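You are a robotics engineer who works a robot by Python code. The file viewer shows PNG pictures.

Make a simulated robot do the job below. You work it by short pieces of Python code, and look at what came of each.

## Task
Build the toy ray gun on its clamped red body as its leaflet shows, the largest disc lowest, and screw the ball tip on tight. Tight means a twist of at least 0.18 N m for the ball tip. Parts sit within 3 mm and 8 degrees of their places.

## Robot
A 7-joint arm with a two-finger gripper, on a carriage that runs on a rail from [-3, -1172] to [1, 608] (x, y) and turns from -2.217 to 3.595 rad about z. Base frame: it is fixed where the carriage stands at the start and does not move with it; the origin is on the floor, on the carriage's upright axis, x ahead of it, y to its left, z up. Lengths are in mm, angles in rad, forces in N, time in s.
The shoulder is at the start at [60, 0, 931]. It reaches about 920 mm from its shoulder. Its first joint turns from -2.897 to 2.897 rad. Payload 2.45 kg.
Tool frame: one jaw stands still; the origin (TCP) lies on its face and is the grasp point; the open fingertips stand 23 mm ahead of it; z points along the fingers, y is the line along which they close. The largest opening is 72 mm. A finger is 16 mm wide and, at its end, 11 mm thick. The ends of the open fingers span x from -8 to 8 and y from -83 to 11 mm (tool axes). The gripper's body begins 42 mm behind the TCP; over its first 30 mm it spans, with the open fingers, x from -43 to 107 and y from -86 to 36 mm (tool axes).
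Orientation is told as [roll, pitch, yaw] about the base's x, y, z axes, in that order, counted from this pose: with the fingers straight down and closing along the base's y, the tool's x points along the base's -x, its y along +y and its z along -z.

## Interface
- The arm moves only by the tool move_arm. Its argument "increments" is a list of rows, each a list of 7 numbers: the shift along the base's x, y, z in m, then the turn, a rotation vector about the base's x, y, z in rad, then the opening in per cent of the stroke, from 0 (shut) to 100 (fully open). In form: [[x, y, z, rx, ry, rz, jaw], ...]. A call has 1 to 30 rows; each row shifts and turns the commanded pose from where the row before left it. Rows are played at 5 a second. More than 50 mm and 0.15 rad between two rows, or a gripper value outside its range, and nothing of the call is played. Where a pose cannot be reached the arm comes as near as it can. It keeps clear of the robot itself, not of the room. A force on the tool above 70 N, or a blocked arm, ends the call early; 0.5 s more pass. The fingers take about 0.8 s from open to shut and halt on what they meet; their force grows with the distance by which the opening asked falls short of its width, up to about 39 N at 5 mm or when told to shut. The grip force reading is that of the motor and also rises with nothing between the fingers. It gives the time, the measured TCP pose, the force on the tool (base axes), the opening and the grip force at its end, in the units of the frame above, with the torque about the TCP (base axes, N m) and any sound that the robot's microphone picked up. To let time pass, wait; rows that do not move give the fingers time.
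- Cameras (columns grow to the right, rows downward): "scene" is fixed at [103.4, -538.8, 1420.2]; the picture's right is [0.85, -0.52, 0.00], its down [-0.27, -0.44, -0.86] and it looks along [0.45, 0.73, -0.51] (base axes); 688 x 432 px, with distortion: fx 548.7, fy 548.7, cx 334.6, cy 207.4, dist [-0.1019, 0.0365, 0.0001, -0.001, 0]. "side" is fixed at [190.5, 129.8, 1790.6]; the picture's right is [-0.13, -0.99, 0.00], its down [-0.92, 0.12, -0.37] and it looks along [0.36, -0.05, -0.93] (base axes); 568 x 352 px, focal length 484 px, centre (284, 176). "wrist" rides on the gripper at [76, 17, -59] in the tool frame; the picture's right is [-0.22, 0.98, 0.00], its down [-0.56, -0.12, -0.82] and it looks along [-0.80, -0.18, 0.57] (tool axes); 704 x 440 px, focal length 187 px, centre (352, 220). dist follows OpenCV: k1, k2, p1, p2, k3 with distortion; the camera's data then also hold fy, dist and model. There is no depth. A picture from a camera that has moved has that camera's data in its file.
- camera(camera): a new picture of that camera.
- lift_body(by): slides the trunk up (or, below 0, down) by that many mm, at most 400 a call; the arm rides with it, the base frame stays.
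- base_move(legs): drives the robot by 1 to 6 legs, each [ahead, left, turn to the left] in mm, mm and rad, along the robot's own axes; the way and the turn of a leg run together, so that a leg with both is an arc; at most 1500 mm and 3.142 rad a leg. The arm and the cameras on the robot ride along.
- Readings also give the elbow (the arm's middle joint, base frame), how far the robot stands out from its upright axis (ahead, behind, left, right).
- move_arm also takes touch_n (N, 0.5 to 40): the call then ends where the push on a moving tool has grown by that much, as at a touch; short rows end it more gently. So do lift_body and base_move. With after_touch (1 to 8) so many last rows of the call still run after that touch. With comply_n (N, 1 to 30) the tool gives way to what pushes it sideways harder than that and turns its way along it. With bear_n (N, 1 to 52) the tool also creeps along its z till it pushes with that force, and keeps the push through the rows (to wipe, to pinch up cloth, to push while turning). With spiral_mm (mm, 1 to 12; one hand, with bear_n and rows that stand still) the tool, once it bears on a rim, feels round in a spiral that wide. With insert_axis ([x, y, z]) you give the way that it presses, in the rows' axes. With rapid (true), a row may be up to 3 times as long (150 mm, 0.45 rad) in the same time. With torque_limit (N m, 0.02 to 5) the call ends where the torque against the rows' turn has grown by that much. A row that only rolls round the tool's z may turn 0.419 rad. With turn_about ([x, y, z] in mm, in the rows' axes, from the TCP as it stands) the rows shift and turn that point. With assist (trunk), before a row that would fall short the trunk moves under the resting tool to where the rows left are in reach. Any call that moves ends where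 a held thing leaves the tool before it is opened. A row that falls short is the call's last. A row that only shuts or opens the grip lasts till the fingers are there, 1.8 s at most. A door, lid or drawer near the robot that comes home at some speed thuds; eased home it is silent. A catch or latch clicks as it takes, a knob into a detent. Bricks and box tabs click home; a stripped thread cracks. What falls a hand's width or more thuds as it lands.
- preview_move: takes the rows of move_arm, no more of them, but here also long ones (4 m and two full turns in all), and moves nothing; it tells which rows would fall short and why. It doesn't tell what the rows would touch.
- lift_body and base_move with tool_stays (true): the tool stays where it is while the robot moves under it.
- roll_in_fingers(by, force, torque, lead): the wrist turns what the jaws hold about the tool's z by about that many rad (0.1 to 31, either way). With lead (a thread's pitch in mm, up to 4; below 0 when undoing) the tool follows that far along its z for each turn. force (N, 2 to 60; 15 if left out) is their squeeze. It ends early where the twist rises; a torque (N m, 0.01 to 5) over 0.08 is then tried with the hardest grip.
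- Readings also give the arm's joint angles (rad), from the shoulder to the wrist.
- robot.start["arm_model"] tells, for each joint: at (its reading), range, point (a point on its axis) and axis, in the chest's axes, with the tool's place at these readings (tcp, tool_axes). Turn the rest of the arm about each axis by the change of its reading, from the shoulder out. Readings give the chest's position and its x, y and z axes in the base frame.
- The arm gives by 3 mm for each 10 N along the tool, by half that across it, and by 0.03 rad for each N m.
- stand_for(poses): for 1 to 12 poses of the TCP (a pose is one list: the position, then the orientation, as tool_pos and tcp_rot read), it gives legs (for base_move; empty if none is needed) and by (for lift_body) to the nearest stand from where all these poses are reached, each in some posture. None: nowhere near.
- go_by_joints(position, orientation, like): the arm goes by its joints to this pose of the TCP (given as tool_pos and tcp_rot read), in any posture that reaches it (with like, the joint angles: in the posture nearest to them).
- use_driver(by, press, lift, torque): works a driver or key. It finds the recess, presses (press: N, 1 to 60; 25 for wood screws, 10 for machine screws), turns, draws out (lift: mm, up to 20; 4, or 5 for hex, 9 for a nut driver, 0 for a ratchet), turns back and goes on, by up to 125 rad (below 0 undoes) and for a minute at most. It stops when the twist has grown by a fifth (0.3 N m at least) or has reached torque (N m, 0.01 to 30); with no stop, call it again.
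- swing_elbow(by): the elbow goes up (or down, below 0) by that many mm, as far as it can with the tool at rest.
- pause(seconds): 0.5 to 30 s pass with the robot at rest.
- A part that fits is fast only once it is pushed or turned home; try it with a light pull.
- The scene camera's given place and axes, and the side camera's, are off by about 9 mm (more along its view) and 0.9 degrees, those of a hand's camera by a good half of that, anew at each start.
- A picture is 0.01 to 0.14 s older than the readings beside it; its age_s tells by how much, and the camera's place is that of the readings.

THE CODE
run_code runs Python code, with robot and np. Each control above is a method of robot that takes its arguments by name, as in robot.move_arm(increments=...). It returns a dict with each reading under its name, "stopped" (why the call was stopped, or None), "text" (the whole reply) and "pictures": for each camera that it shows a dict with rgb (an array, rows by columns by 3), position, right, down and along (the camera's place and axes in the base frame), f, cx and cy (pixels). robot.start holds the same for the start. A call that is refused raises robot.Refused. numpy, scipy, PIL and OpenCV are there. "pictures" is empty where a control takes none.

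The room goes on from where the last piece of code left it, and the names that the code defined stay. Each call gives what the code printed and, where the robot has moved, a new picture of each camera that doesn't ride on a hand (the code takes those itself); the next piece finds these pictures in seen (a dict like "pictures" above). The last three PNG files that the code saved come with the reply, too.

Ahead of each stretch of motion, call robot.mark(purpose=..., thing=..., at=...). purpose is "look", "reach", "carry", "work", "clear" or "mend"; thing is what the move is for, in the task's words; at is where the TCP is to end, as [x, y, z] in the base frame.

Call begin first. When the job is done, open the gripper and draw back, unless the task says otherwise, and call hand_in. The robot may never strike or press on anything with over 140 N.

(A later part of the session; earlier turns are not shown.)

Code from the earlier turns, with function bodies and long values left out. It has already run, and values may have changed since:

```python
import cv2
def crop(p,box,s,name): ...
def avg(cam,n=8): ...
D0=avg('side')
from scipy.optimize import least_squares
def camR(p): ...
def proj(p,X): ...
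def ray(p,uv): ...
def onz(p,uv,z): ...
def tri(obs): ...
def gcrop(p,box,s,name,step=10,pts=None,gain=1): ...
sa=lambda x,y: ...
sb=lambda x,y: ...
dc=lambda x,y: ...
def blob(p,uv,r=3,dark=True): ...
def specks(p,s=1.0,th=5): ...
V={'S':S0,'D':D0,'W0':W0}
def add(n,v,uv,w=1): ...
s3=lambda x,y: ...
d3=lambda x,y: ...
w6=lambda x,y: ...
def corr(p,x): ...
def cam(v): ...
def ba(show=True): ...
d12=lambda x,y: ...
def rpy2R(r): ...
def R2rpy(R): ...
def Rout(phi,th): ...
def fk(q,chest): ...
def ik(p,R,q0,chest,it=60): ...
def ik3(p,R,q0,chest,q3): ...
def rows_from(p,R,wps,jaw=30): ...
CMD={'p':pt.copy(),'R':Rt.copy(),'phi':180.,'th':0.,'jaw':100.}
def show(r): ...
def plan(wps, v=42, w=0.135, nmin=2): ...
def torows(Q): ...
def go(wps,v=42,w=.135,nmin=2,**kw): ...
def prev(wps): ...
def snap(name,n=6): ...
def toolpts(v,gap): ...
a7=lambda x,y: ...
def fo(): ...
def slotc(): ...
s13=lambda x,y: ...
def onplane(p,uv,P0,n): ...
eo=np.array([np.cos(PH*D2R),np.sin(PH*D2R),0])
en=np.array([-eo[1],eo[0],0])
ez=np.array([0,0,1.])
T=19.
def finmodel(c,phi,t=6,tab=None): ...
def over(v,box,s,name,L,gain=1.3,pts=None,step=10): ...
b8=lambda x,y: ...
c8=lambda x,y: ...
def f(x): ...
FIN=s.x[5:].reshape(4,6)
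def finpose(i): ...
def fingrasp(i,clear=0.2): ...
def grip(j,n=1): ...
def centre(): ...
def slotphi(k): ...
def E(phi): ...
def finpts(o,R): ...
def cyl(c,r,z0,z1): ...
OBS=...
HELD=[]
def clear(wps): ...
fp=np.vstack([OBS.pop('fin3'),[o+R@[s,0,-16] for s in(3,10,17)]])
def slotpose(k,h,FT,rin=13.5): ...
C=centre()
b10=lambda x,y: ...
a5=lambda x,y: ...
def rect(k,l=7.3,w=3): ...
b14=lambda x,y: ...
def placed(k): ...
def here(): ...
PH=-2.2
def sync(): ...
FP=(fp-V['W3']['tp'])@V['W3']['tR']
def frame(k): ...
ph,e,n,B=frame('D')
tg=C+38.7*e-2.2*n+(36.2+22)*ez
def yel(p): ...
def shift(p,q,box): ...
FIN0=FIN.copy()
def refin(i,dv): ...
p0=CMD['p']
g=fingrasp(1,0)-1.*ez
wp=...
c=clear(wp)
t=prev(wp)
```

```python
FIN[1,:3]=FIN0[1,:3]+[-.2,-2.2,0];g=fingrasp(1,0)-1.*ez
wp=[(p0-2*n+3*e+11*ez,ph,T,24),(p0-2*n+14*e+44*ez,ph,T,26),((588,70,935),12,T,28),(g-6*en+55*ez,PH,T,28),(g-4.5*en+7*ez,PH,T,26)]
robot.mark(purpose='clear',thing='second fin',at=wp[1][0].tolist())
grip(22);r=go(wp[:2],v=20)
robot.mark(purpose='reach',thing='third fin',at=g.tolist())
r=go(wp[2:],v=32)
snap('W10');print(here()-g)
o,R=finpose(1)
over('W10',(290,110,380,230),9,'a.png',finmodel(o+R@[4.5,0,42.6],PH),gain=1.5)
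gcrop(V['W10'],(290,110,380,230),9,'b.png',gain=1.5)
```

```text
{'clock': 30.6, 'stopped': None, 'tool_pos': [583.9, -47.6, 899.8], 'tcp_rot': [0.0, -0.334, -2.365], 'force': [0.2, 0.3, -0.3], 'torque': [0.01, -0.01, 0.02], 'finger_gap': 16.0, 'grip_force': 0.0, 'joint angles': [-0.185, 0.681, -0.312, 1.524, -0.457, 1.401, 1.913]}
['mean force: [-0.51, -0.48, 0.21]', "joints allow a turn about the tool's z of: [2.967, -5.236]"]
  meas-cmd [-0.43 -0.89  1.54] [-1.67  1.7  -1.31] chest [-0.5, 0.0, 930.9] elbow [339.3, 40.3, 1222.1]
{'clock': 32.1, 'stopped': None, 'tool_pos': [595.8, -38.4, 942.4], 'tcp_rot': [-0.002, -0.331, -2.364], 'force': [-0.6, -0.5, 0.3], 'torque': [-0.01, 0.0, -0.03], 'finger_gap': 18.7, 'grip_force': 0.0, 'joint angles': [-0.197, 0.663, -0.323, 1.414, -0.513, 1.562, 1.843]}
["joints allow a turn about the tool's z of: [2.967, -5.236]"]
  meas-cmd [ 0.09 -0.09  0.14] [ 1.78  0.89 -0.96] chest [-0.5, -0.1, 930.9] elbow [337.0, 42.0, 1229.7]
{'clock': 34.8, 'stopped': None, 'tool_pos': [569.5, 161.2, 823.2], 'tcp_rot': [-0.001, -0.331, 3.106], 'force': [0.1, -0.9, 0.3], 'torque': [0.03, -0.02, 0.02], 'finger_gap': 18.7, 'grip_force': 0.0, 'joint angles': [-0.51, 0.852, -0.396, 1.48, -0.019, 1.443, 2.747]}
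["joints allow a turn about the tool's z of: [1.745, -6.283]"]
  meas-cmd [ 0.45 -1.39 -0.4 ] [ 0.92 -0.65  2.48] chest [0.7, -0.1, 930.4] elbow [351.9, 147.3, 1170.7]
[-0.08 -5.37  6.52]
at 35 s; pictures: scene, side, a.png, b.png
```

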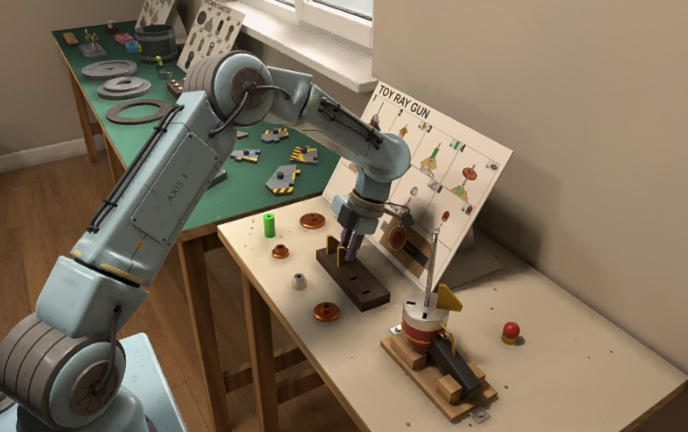

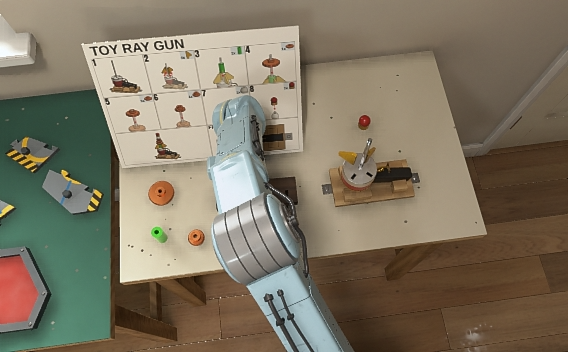

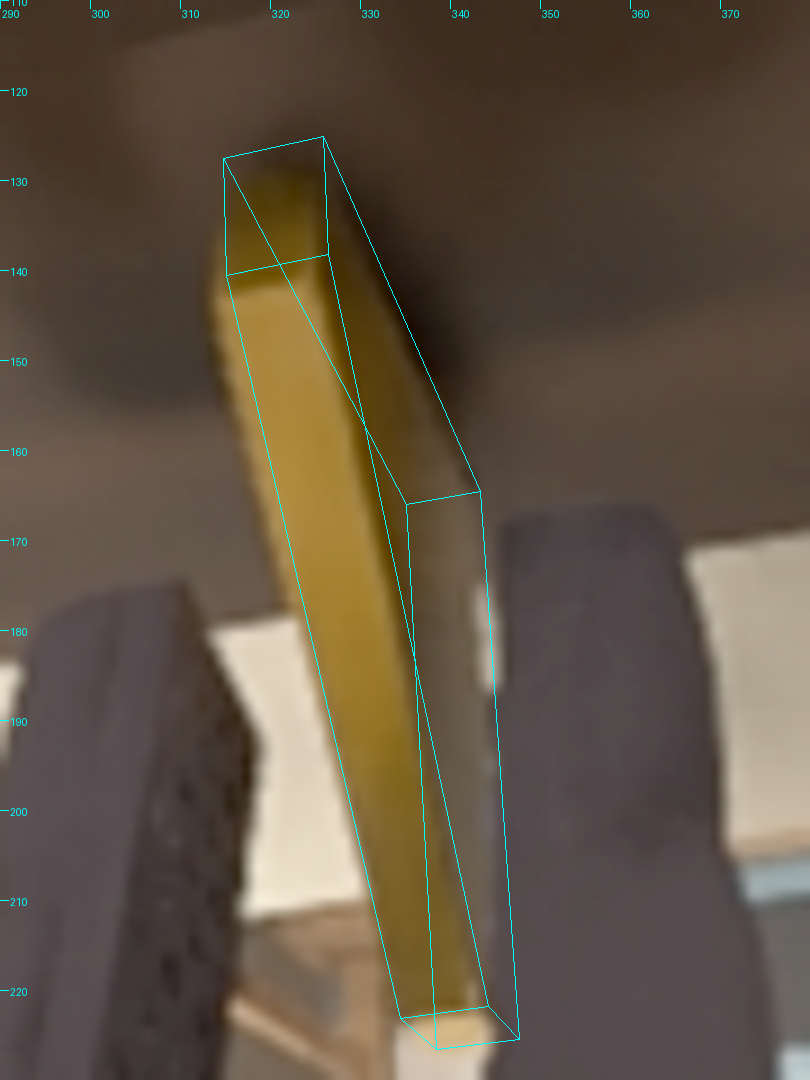

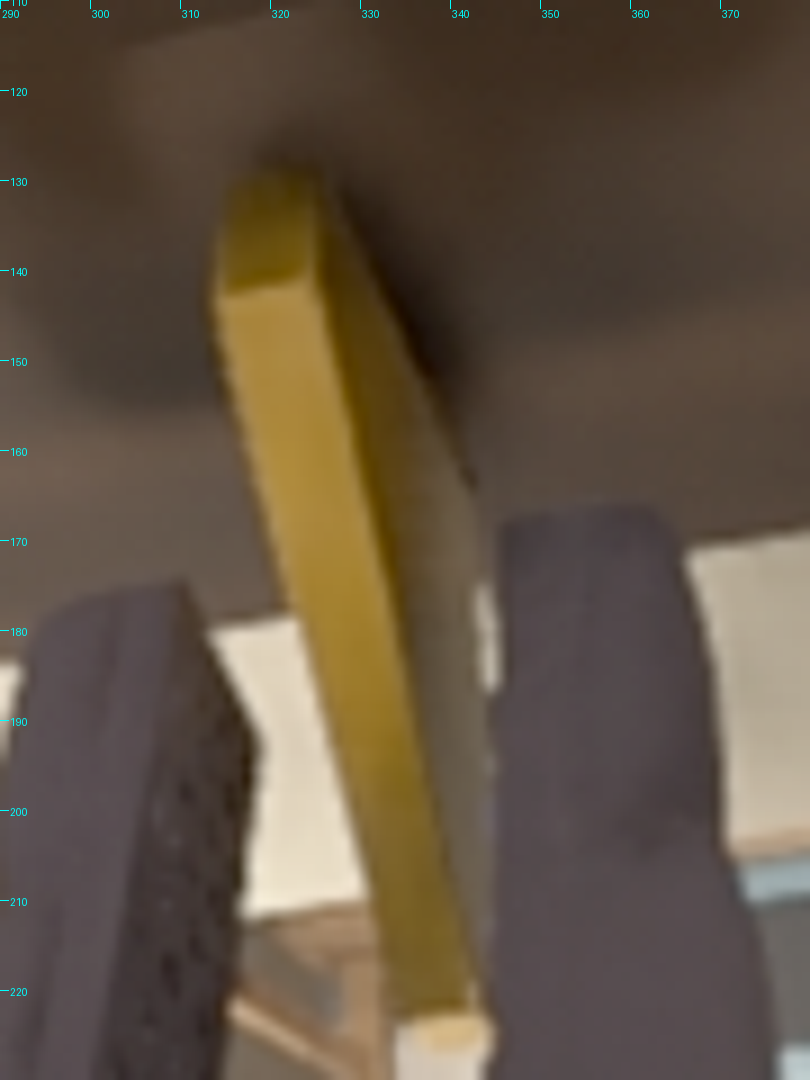

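```python
r=go([(CMD['p']+6.1*en-6.5*ez,PH,T,18)],v=5)
print('err',here()-g)
assert not r['stopped'] and np.linalg.norm(r['force'])<4
r=grip(0);assert 5<r['finger_gap']<7
snap('W11');snap('S11')
gcrop(V['W11'],(230,110,410,290),6,'c.png',gain=1.4)
OBS.pop('fin1');HELD[:]=[(FP,6)]
ph,e,n,B=frame('A');sync();p0=CMD['p']
tg=C+38.8*e-2.4*n+(35.5+22)*ez
wp=[(p0+ez*22,PH,T,0),(p0+[-4,-25,75],12,T,0),((545,45,935),75,T,0),(tg+6*e+10*ez,ph-4,T,0),(tg,ph,T,0)]
c=clear(wp);t=prev(wp);print(t)
if c>3 and t.startswith('every'):
    robot.mark(purpose='carry',thing='third fin',at=(tg-22*ez).tolist())
    r=go(wp,v=24)
    snap('W12');snap('S12')
    over('W12',(295,110,405,190),11,'a.png',rect('A',6.6,2.9)+rect('D',6.6,2.9)+rect('B',6.6,2.9),gain=1.4)
    gcrop(V['S12'],(380,255,450,325),15,'b.png',gain=1.4)
    print(B@(here()-C))
```

```text
{'clock': 35.8, 'stopped': None, 'tool_pos': [569.3, 167.5, 816.6], 'tcp_rot': [-0.002, -0.329, 3.106], 'force': [0.5, -0.1, 0.7], 'torque': [0.0, 0.01, 0.03], 'finger_gap': 13.8, 'grip_force': 0.1, 'joint angles': [-0.517, 0.864, -0.394, 1.475, -0.009, 1.433, 2.756]}
["joints allow a turn about the tool's z of: [1.745, -6.283]"]
  meas-cmd [-0.06 -1.18 -0.5 ] [ 1.79 -2.68  2.16] chest [0.7, -0.1, 930.4] elbow [358.2, 152.5, 1169.7]
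err [ 0.06  0.31 -0.26]
{'clock': 36.6, 'stopped': None, 'tool_pos': [569.3, 167.6, 816.7], 'tcp_rot': [-0.003, -0.329, 3.106], 'force': [-0.5, 0.3, -0.5], 'torque': [0.0, -0.02, -0.01], 'finger_gap': 6.0, 'grip_force': 38.3, 'joint angles': [-0.517, 0.864, -0.394, 1.475, -0.009, 1.433, 2.756]}
['mean force: [0.13, -0.09, 0.29]', "joints allow a turn about the tool's z of: [1.745, -6.283]"]
  meas-cmd [-0.06 -1.08 -0.4 ] [ 2.74 -2.72  1.83] chest [0.7, -0.1, 930.4] elbow [358.2, 152.5, 1169.7]
{'rod': (8.2, 'block', '67/67'), 'body': (9.4, 'held', '67/67'), 'leaflet': (11.5, 'cam2', '1/67'), 'fin0': (24.5, 'mf', '3/67'), 'finC': (30.4, 'held', '67/67'), 'finD': (17.4, 'held', '67/67')}
every row is in reach
{'clock': 41.5, 'stopped': None, 'tool_pos': [529.1, -43.1, 923.6], 'tcp_rot': [0.003, -0.33, -0.794], 'force': [0.1, 0.5, 0.5], 'torque': [0.04, 0.02, 0.01], 'finger_gap': 6.0, 'grip_force': 37.4, 'joint angles': [-0.054, 0.346, -0.073, 2.019, -0.553, 0.665, 0.913]}
["joints allow a turn about the tool's z of: [4.712, -4.363]"]
  meas-cmd [0.33 1.07 1.04] [ 3.14 -0.89 -0.19] chest [-0.5, -0.7, 931.5] elbow [232.0, 4.2, 1302.7]
[38.76 -4.08 58.13]
at 41 s; pictures: scene, side, c.png, a.png, b.png
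```

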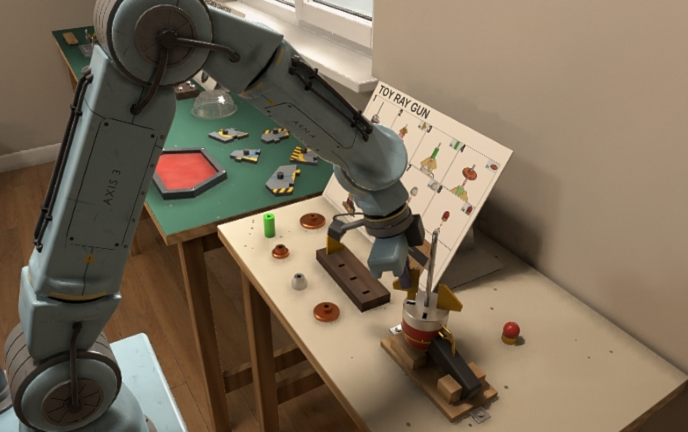

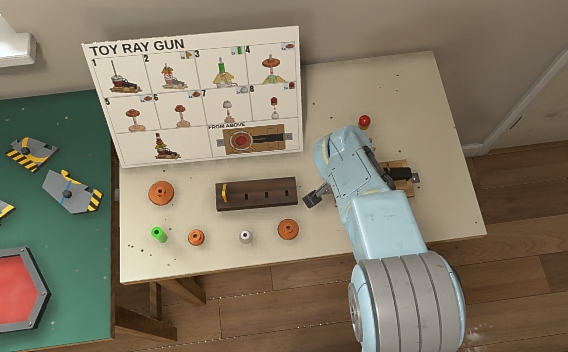

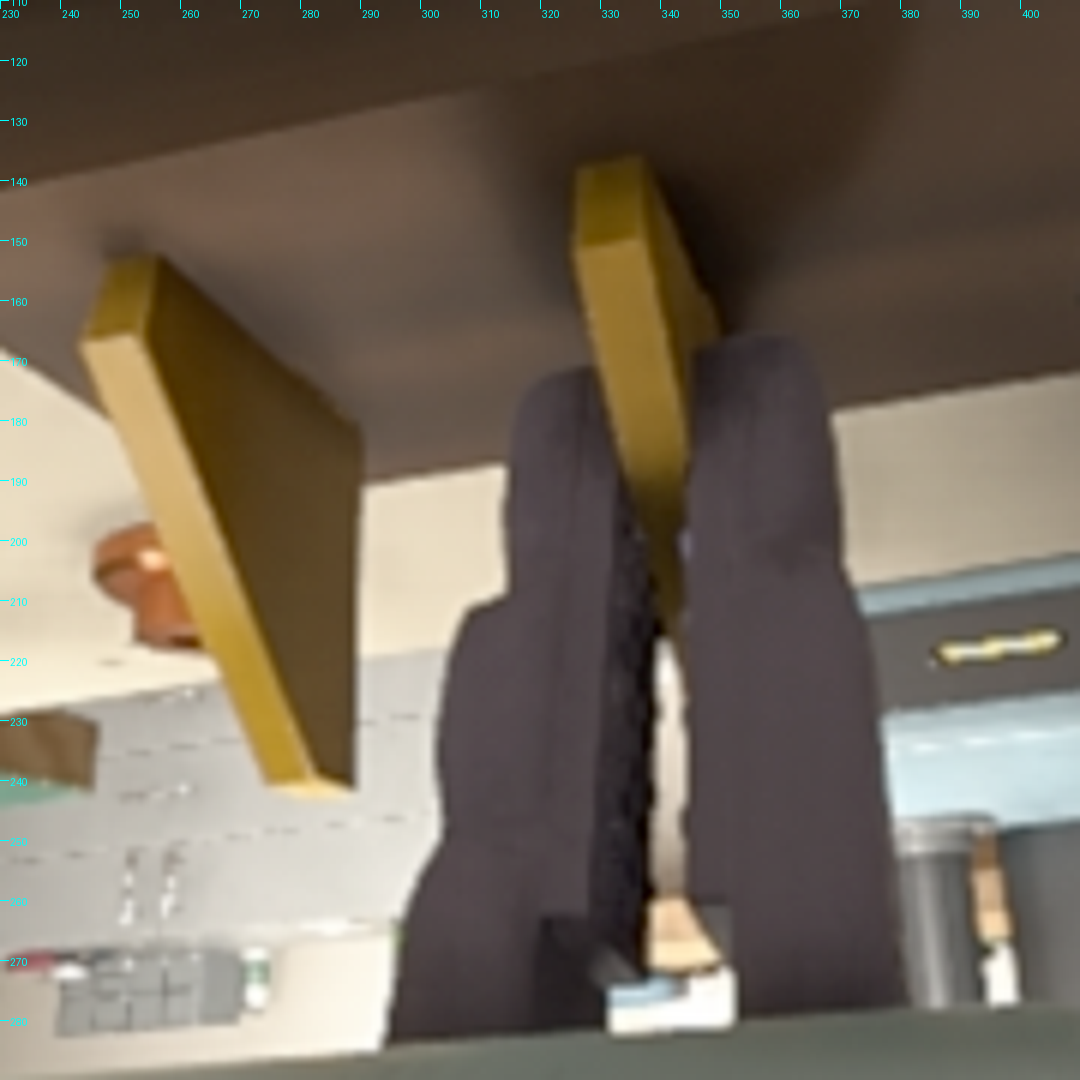

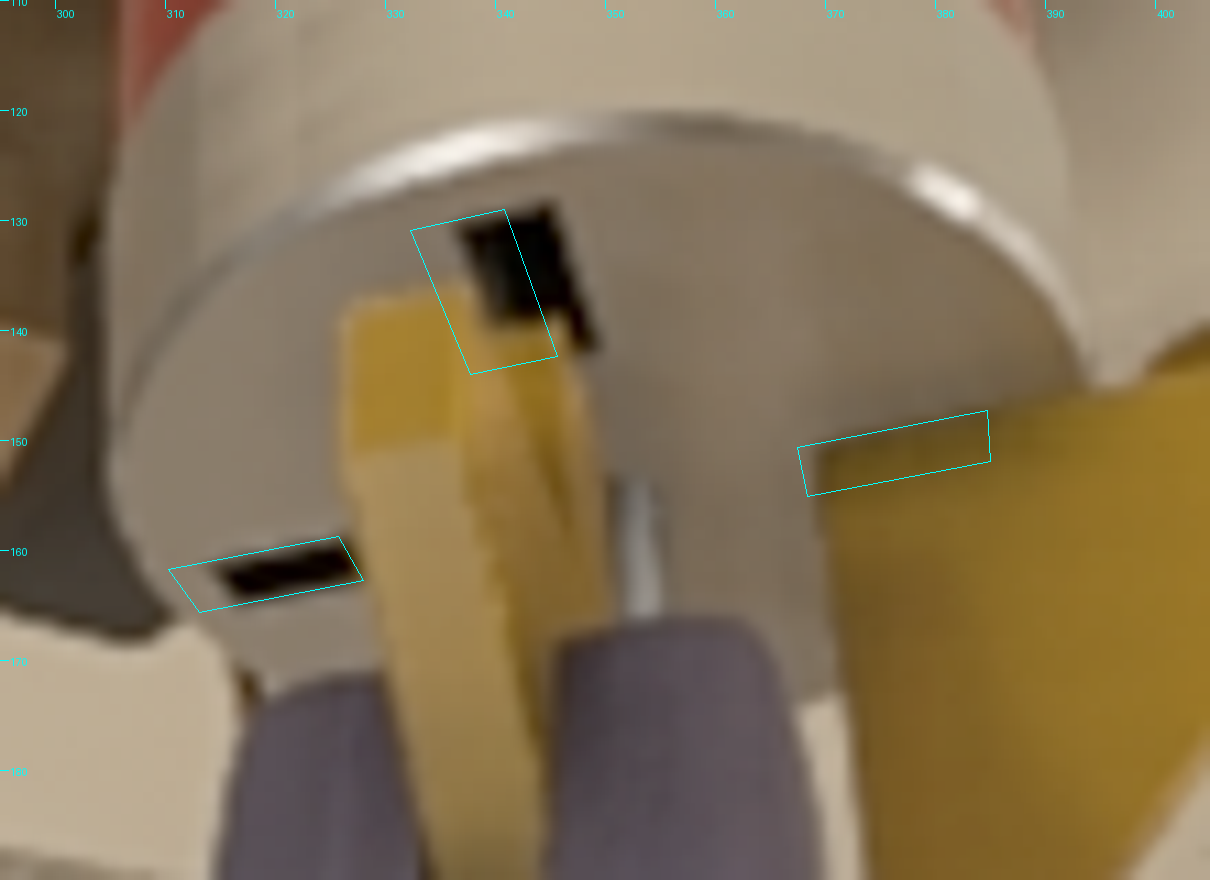

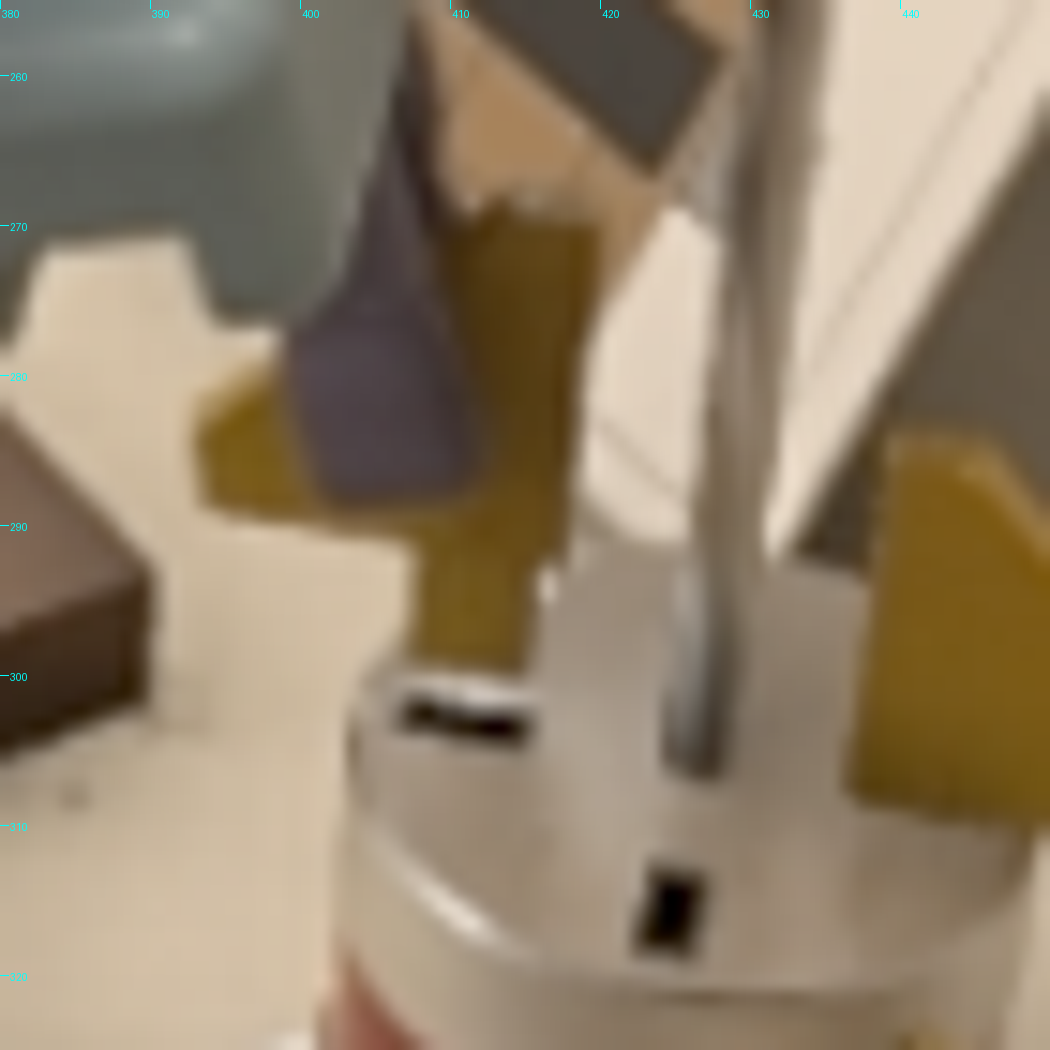

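```python
def fitcam(v,pairs,sig=1.5):
    c0=cam(v)
    def mk(d):q=dict(c0);q['position']=c0['position']+d;return q
    s=least_squares(lambda d:np.r_[np.concatenate([(proj(mk(d),X)[0]-uv)/.3 for X,uv in pairs]),d/sig],np.zeros(3));print('cam shift',B@s.x,s.cost);return mk(s.x)
a11=lambda x,y:(295+x/11,110+y/11)
cw=fitcam('W12',[(C+30.23*e+2.95*n,a11(452,221)),(C+30.27*e-2.9*n,a11(555,198)),(C+17*e-2.9*n,a11(603,351)),(C+2.73*e+30.3*n,a11(208,565)),(C-2.42*e+30.8*n,a11(235,603))])
b15=lambda x,y:(380+x/15,255+y/15)
for uv in [(407,665),(523,675),(415,548),(205,512)]:print(B@(onplane(cam('S12'),b15(*uv),C+3*n,n)-C))
for uv,rr in [((345,302),51.5),((466,283),51.5),((561,316),29.5)]:print(B@(onplane(cw,a11(*uv),C+rr*e,e)-C))
```

```text
cam shift [1.1  2.81 0.74] 7.0973883639314606
[29.98  3.    8.54]
[18.31  3.    9.7 ]
[30.35  3.   23.76]
[51.6   3.   24.03]
[51.5   3.58 23.02]
[51.5  -2.25 23.41]
[29.5  -2.62  7.51]
at 41 s; pictures: none, as the robot has not moved
```

```python
p0=CMD['p']-.6*e-.5*n
robot.mark(purpose='work',thing='third fin',at=(p0-23.5*ez).tolist())
r=go([(p0-3*ez,ph,T,0),(p0-26*ez,ph,T,0)],v=2.5,touch_n=7)
print(B@(here()-C))
snap('W13');snap('S13');snap('D13')
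gcrop(V['W13'],(280,115,420,215),8,'a.png',gain=1.6)
gcrop(V['S13'],(380,255,470,325),12,'b.png',gain=1.4)
refin(0,'D13')
```

```text
{'clock': 44.2, 'stopped': None, 'tool_pos': [529.6, -44.0, 899.7], 'tcp_rot': [0.002, -0.333, -0.796], 'force': [-0.5, -1.4, 5.0], 'torque': [-0.03, 0.01, 0.01], 'finger_gap': 6.0, 'grip_force': 37.7, 'joint angles': [-0.07, 0.387, -0.094, 2.044, -0.56, 0.588, 0.972]}
["joints allow a turn about the tool's z of: [4.712, -4.363]"]
  meas-cmd [0.06 0.25 3.14] [ 0.33 -2.32 -2.52] chest [-0.7, -0.8, 931.6] elbow [248.6, 11.0, 1293.8]
[38.13 -3.64 34.03]
0 [ 1.01 -0.03] 0.9883707909392949 [-0.24 -2.17  0.  ]
at 44 s; pictures: scene, side, a.png, b.png
```

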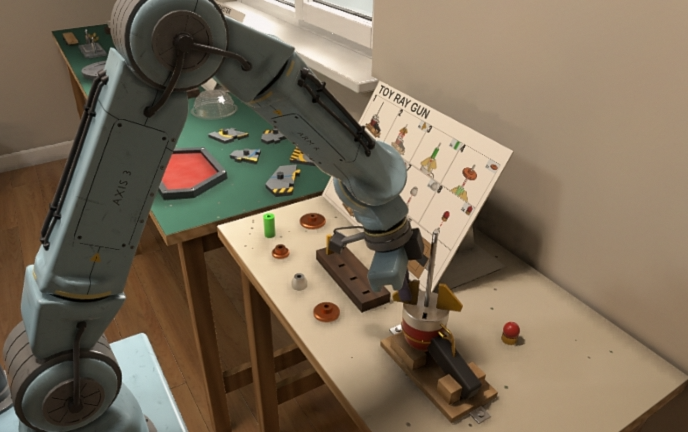

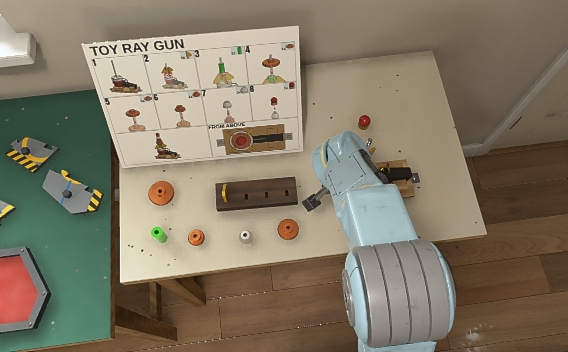

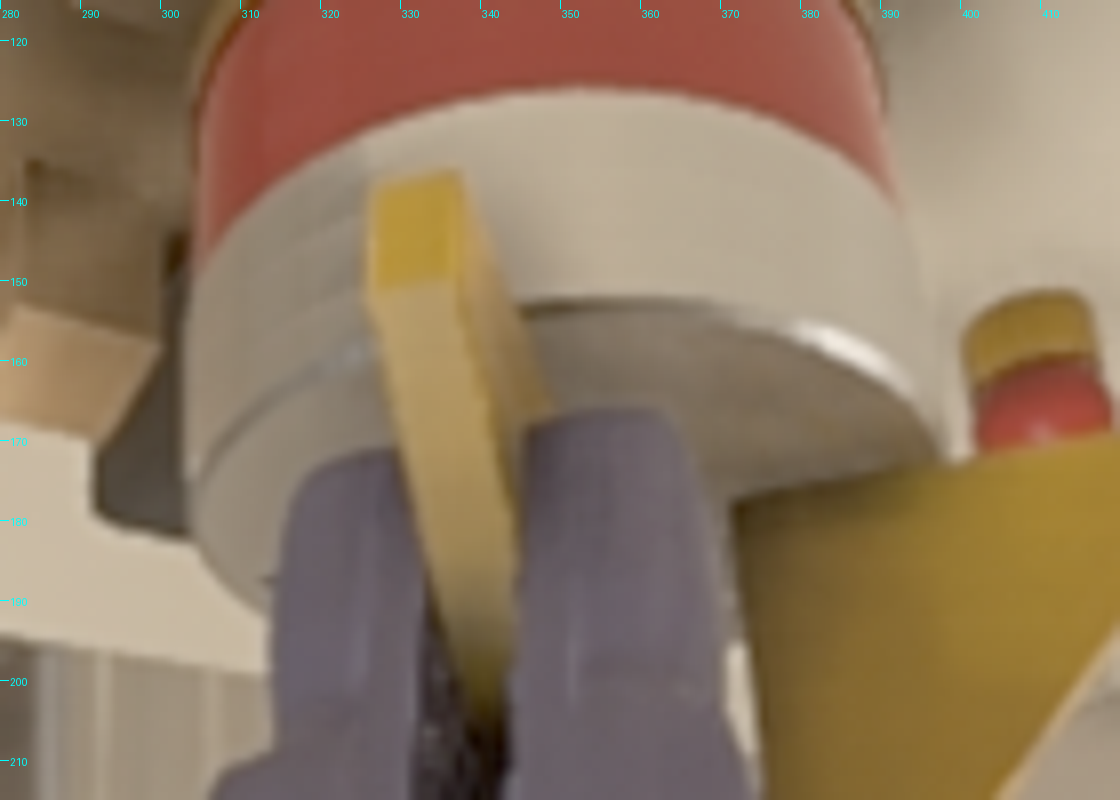

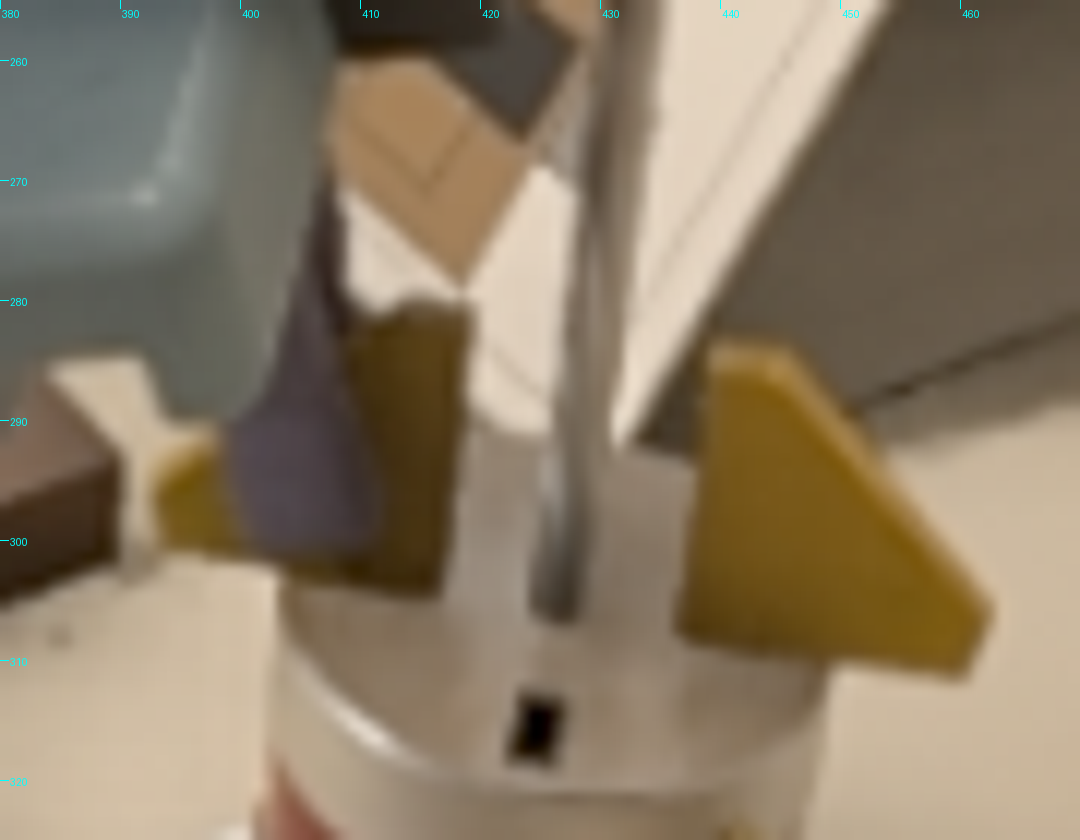

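```python
HELD.clear();placed('A')
CMD['p']=CMD['p']+[0,.5,1.2]
p0=CMD['p'];g=fingrasp(0,0)-1.*ez
wp=[(p0-2*n+3*e+11*ez,ph,T,24),(p0-2*n+14*e+44*ez,ph,T,26),((548,75,938),70,T,28),(g-30*en+85*ez,10,T,28),(g-6*en+48*ez,PH,T,28),(g-4*en+7*ez,PH,T,26)]
CMD['jaw']=22;c=clear(wp);t=prev(wp);print(t)
assert t.startswith('every')
robot.mark(purpose='clear',thing='third fin',at=wp[1][0].tolist())
grip(22);r=go(wp[:2],v=20)
assert clear(wp[2:])>3
robot.mark(purpose='reach',thing='fourth fin',at=g.tolist())
r=go(wp[2:],v=32)
snap('W14');print(here()-g)
o,R=finpose(0)
over('W14',(290,110,380,230),9,'a.png',finmodel(o+R@[4.5,0,42.6],PH),gain=1.5)
```

```text
{'rod': (8.5, 'block', '1/74'), 'body': (11.9, 'ff', '1/74'), 'leaflet': (13.0, 'cam2', '74/74'), 'fin0': (3.9, 'ff', '74/74'), 'finC': (38.3, 'ff', '1/74'), 'finD': (20.3, 'ff', '1/74'), 'finA': (0.8, 'ff', '1/74')}
every row is in reach
{'clock': 45.2, 'stopped': None, 'tool_pos': [529.6, -43.9, 899.7], 'tcp_rot': [0.0, -0.327, -0.795], 'force': [0.3, -0.6, 0.1], 'torque': [0.01, -0.02, 0.0], 'finger_gap': 16.0, 'grip_force': 0.1, 'joint angles': [-0.068, 0.387, -0.093, 2.044, -0.559, 0.592, 0.969]}
['mean force: [0.01, -0.1, 0.31]', "joints allow a turn about the tool's z of: [4.712, -4.363]"]
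  meas-cmd [ 0.06 -0.15  1.94] [ 3.29  3.23 -2.17] chest [-0.5, -0.8, 931.5] elbow [249.0, 10.1, 1293.6]
{'clock': 46.6, 'stopped': None, 'tool_pos': [521.4, -32.5, 941.5], 'tcp_rot': [0.0, -0.327, -0.795], 'force': [-0.4, -0.7, 0.0], 'torque': [0.02, 0.02, -0.01], 'finger_gap': 18.6, 'grip_force': 0.1, 'joint angles': [-0.086, 0.304, -0.075, 2.021, -0.559, 0.721, 0.908]}
["joints allow a turn about the tool's z of: [4.712, -4.189]"]
  meas-cmd [ 0.26 -0.13 -0.26] [ 3.29  3.23 -2.17] chest [-0.6, -0.8, 931.5] elbow [217.6, 9.7, 1304.7]
{'rod': (22.6, 'block', '1/68'), 'leaflet': (13.0, 'cam2', '68/68'), 'fin0': (3.9, 'ff', '68/68'), 'finD': (36.8, 'ff', '1/68'), 'finA': (19.4, 'ff', '1/68')}
{'clock': 51.4, 'stopped': None, 'tool_pos': [571.9, 208.8, 822.3], 'tcp_rot': [0.002, -0.334, 3.107], 'force': [-0.5, -0.3, 0.3], 'torque': [0.02, -0.01, -0.02], 'finger_gap': 18.6, 'grip_force': 0.1, 'joint angles': [-0.576, 0.894, -0.407, 1.393, -0.01, 1.506, 2.793]}
["joints allow a turn about the tool's z of: [1.571, -6.283]"]
  meas-cmd [ 0.51  0.82 -1.27] [-1.8   2.45  4.46] chest [-0.4, -0.8, 932.0] elbow [350.1, 170.6, 1159.1]
[ 0.74 -3.49  5.11]
at 51 s; pictures: scene, side, a.png
```

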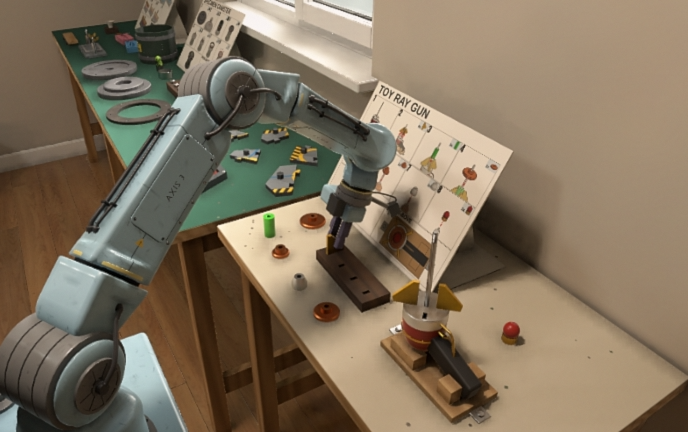

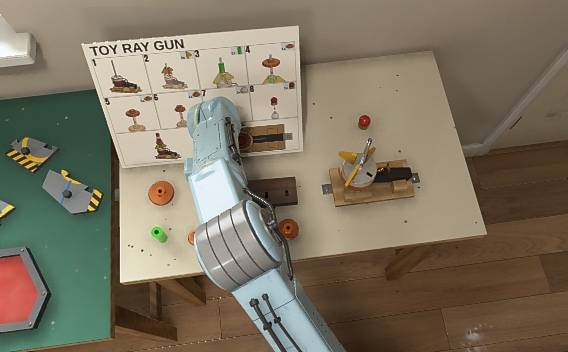

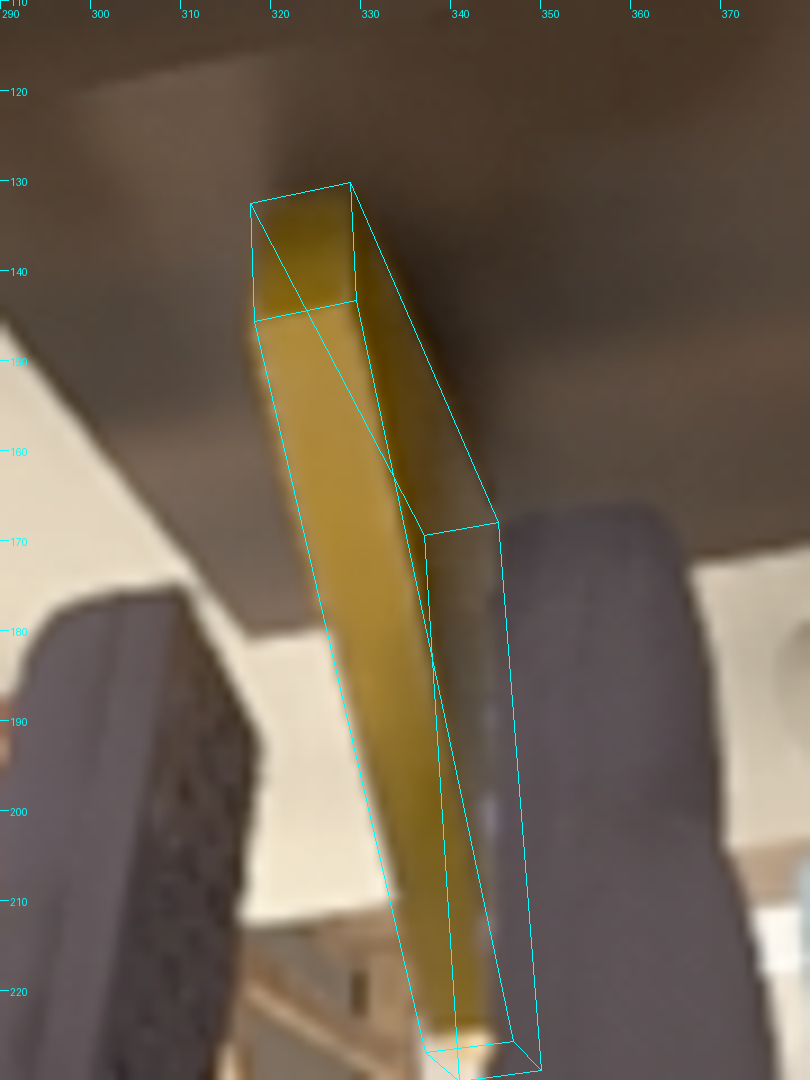

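```python
r=go([(CMD['p']+3.8*en-5.3*ez-.4*eo,PH,T,18)],v=5)
print('err',here()-g)
assert not r['stopped'] and np.linalg.norm(r['force'])<4
r=grip(0);assert 5<r['finger_gap']<7
snap('W15');snap('S15')
gcrop(V['W15'],(230,110,410,290),6,'c.png',gain=1.4)
OBS.pop('fin0');HELD[:]=[(FP,6)]
ph,e,n,B=frame('B');sync();p0=CMD['p']
tg=C+38.8*e-2.8*n+(35+22)*ez
wp=[(p0+ez*22,PH,T,0),(p0+[-8,-22,70],15,T,0),((520,70,935),100,T,0),((492,-55,945),180,T,0),(tg+8*e+12*ez,ph-4,T,0),(tg,ph,T,0)]
c=clear(wp);t=prev(wp);print(t)
if c>3 and t.startswith('every'):
    robot.mark(purpose='carry',thing='fourth fin',at=(tg-22*ez).tolist())
    r=go(wp,v=26,w=.142)
    snap('W16');snap('S16')
    over('W16',(295,110,405,190),11,'a.png',rect('B',6.6,2.9),gain=1.4)
    gcrop(V['S16'],(380,255,470,335),12,'b.png',gain=1.4)
    print(B@(here()-C))
```

```text
{'clock': 52.6, 'stopped': None, 'tool_pos': [572.4, 213.2, 817.9], 'tcp_rot': [0.002, -0.333, 3.107], 'force': [0.0, 0.6, -0.1], 'torque': [0.02, 0.0, -0.02], 'finger_gap': 13.6, 'grip_force': 0.1, 'joint angles': [-0.581, 0.904, -0.405, 1.389, -0.002, 1.499, 2.8]}
["joints allow a turn about the tool's z of: [1.571, -6.283]"]
  meas-cmd [ 1.22  1.41 -0.37] [-1.84  1.46  4.46] chest [-0.5, -0.8, 932.0] elbow [353.1, 174.8, 1156.2]
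err [1.06 0.71 0.52]
{'clock': 53.3, 'stopped': None, 'tool_pos': [572.3, 213.2, 817.8], 'tcp_rot': [0.002, -0.333, 3.107], 'force': [0.1, -0.1, -1.0], 'torque': [0.03, -0.03, 0.0], 'finger_gap': 6.0, 'grip_force': 37.7, 'joint angles': [-0.581, 0.904, -0.405, 1.389, -0.002, 1.499, 2.8]}
['mean force: [-0.19, 0.11, -0.08]', "joints allow a turn about the tool's z of: [1.571, -6.283]"]
  meas-cmd [ 1.12  1.41 -0.47] [-1.84  1.46  4.46] chest [-0.5, -0.8, 932.0] elbow [353.1, 174.8, 1156.2]
{'rod': (8.5, 'block', '105/105'), 'body': (8.9, 'held', '105/105'), 'leaflet': (10.5, 'cam2', '1/105'), 'finC': (17.3, 'held', '105/105'), 'finD': (30.4, 'held', '105/105'), 'finA': (14.4, 'held', '80/105')}
every row is in reach
{'clock': 60.6, 'stopped': None, 'tool_pos': [524.1, -99.7, 921.7], 'tcp_rot': [0.0, -0.335, 0.776], 'force': [1.0, -0.3, 0.0], 'torque': [-0.01, 0.03, 0.03], 'finger_gap': 6.0, 'grip_force': 37.6, 'joint angles': [0.712, 0.421, 0.501, 1.967, -0.037, 0.738, -1.351]}
["joints allow a turn about the tool's z of: [6.283, -2.443]"]
  meas-cmd [-0.58 -0.97 -0.36] [ 2.38 -2.42 -1.94] chest [-0.6, -0.8, 932.0] elbow [222.4, -116.0, 1288.1]
[39.87 -2.61 56.13]
at 61 s; pictures: scene, side, c.png, a.png, b.png
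```

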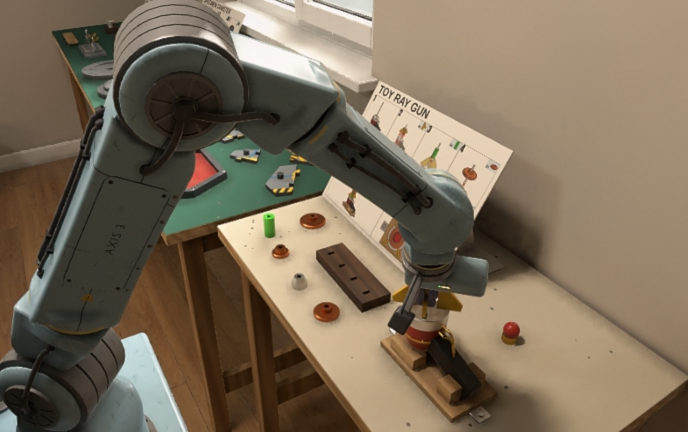

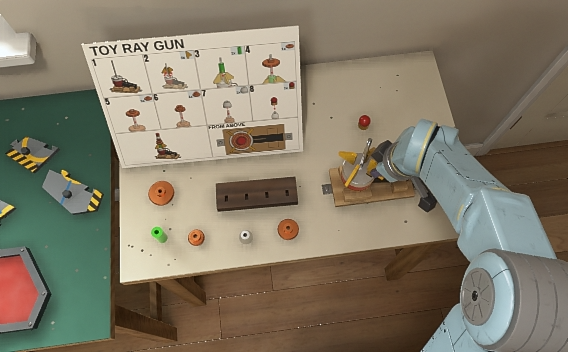

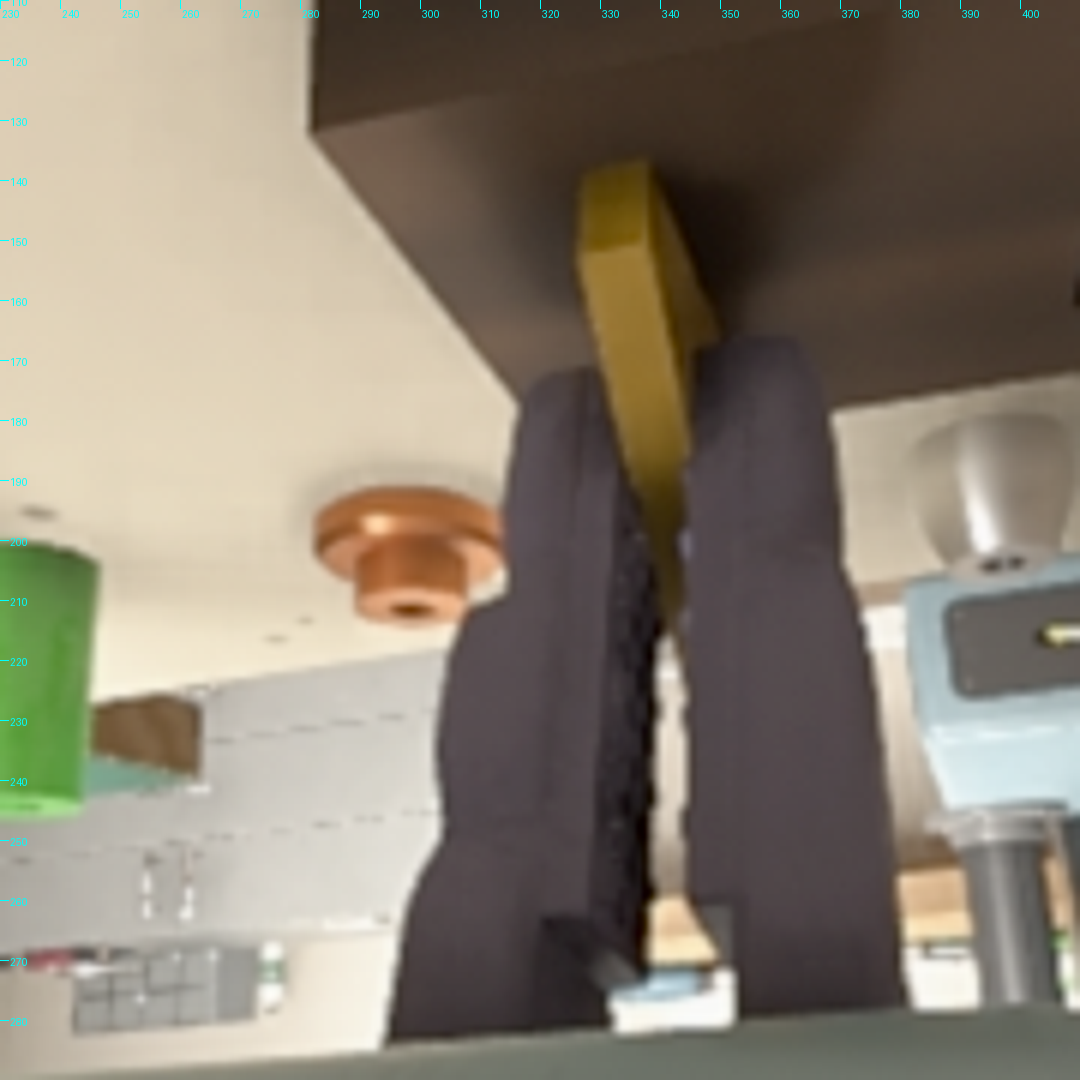

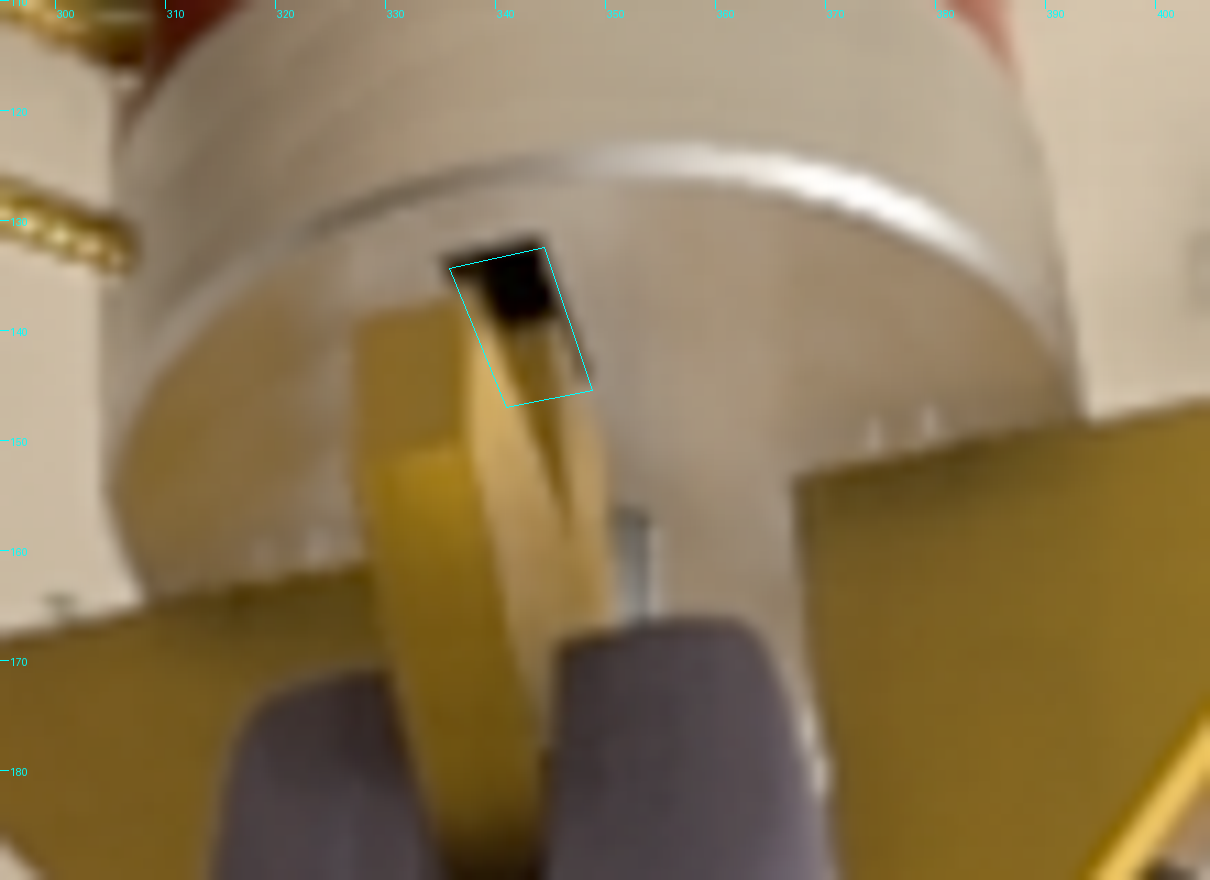

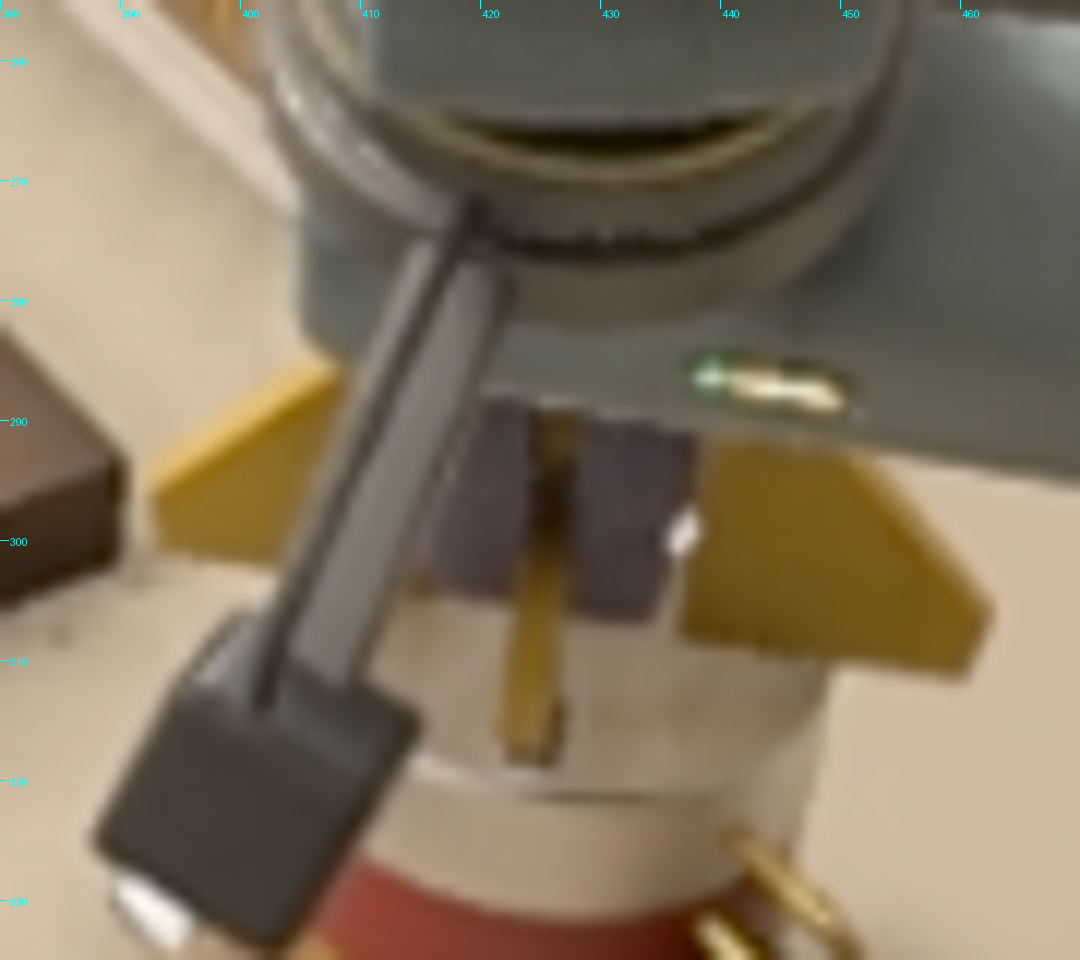

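```python
p0=CMD['p']-.3*e+.2*n
robot.mark(purpose='work',thing='fourth fin',at=(p0-22*ez).tolist())
r=go([(p0-3*ez,ph,T,0),(p0-24.5*ez,ph,T,0)],v=2.5,touch_n=7)
print(B@(here()-C))
snap('W17');snap('S17');snap('D17')
gcrop(V['W17'],(280,115,420,215),8,'a.png',gain=1.6)
gcrop(V['D17'],(325,120,415,205),11,'b.png',gain=1.2)
gcrop(V['W15'],(90,150,420,260),4,'c.png',gain=1.2)
```

```text
{'clock': 63.6, 'stopped': "stopped in row 12: the force on the tool changed by as much as was asked; the commanded pose now lies on the row's line, as far along as the tool got", 'tool_pos': [523.8, -100.1, 899.8], 'tcp_rot': [0.0, -0.335, 0.776], 'force': [0.0, 0.6, -0.1], 'torque': [-0.02, 0.0, -0.01], 'finger_gap': 6.0, 'grip_force': 37.8, 'joint angles': [0.703, 0.457, 0.492, 1.991, -0.026, 0.668, -1.337]}
["joints allow a turn about the tool's z of: [6.283, -2.443]", "stopped in row 12: the force on the tool changed by as much as was asked; the commanded pose now lies on the row's line, as far along as the tool got"]
  meas-cmd [-1.24 -1.44  2.24] [ 2.38 -2.42 -1.94] chest [-0.5, -0.8, 931.9] elbow [229.4, -123.1, 1281.1]
[40.04 -2.37 34.93]
at 64 s; pictures: scene, side, a.png, b.png, c.png
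```

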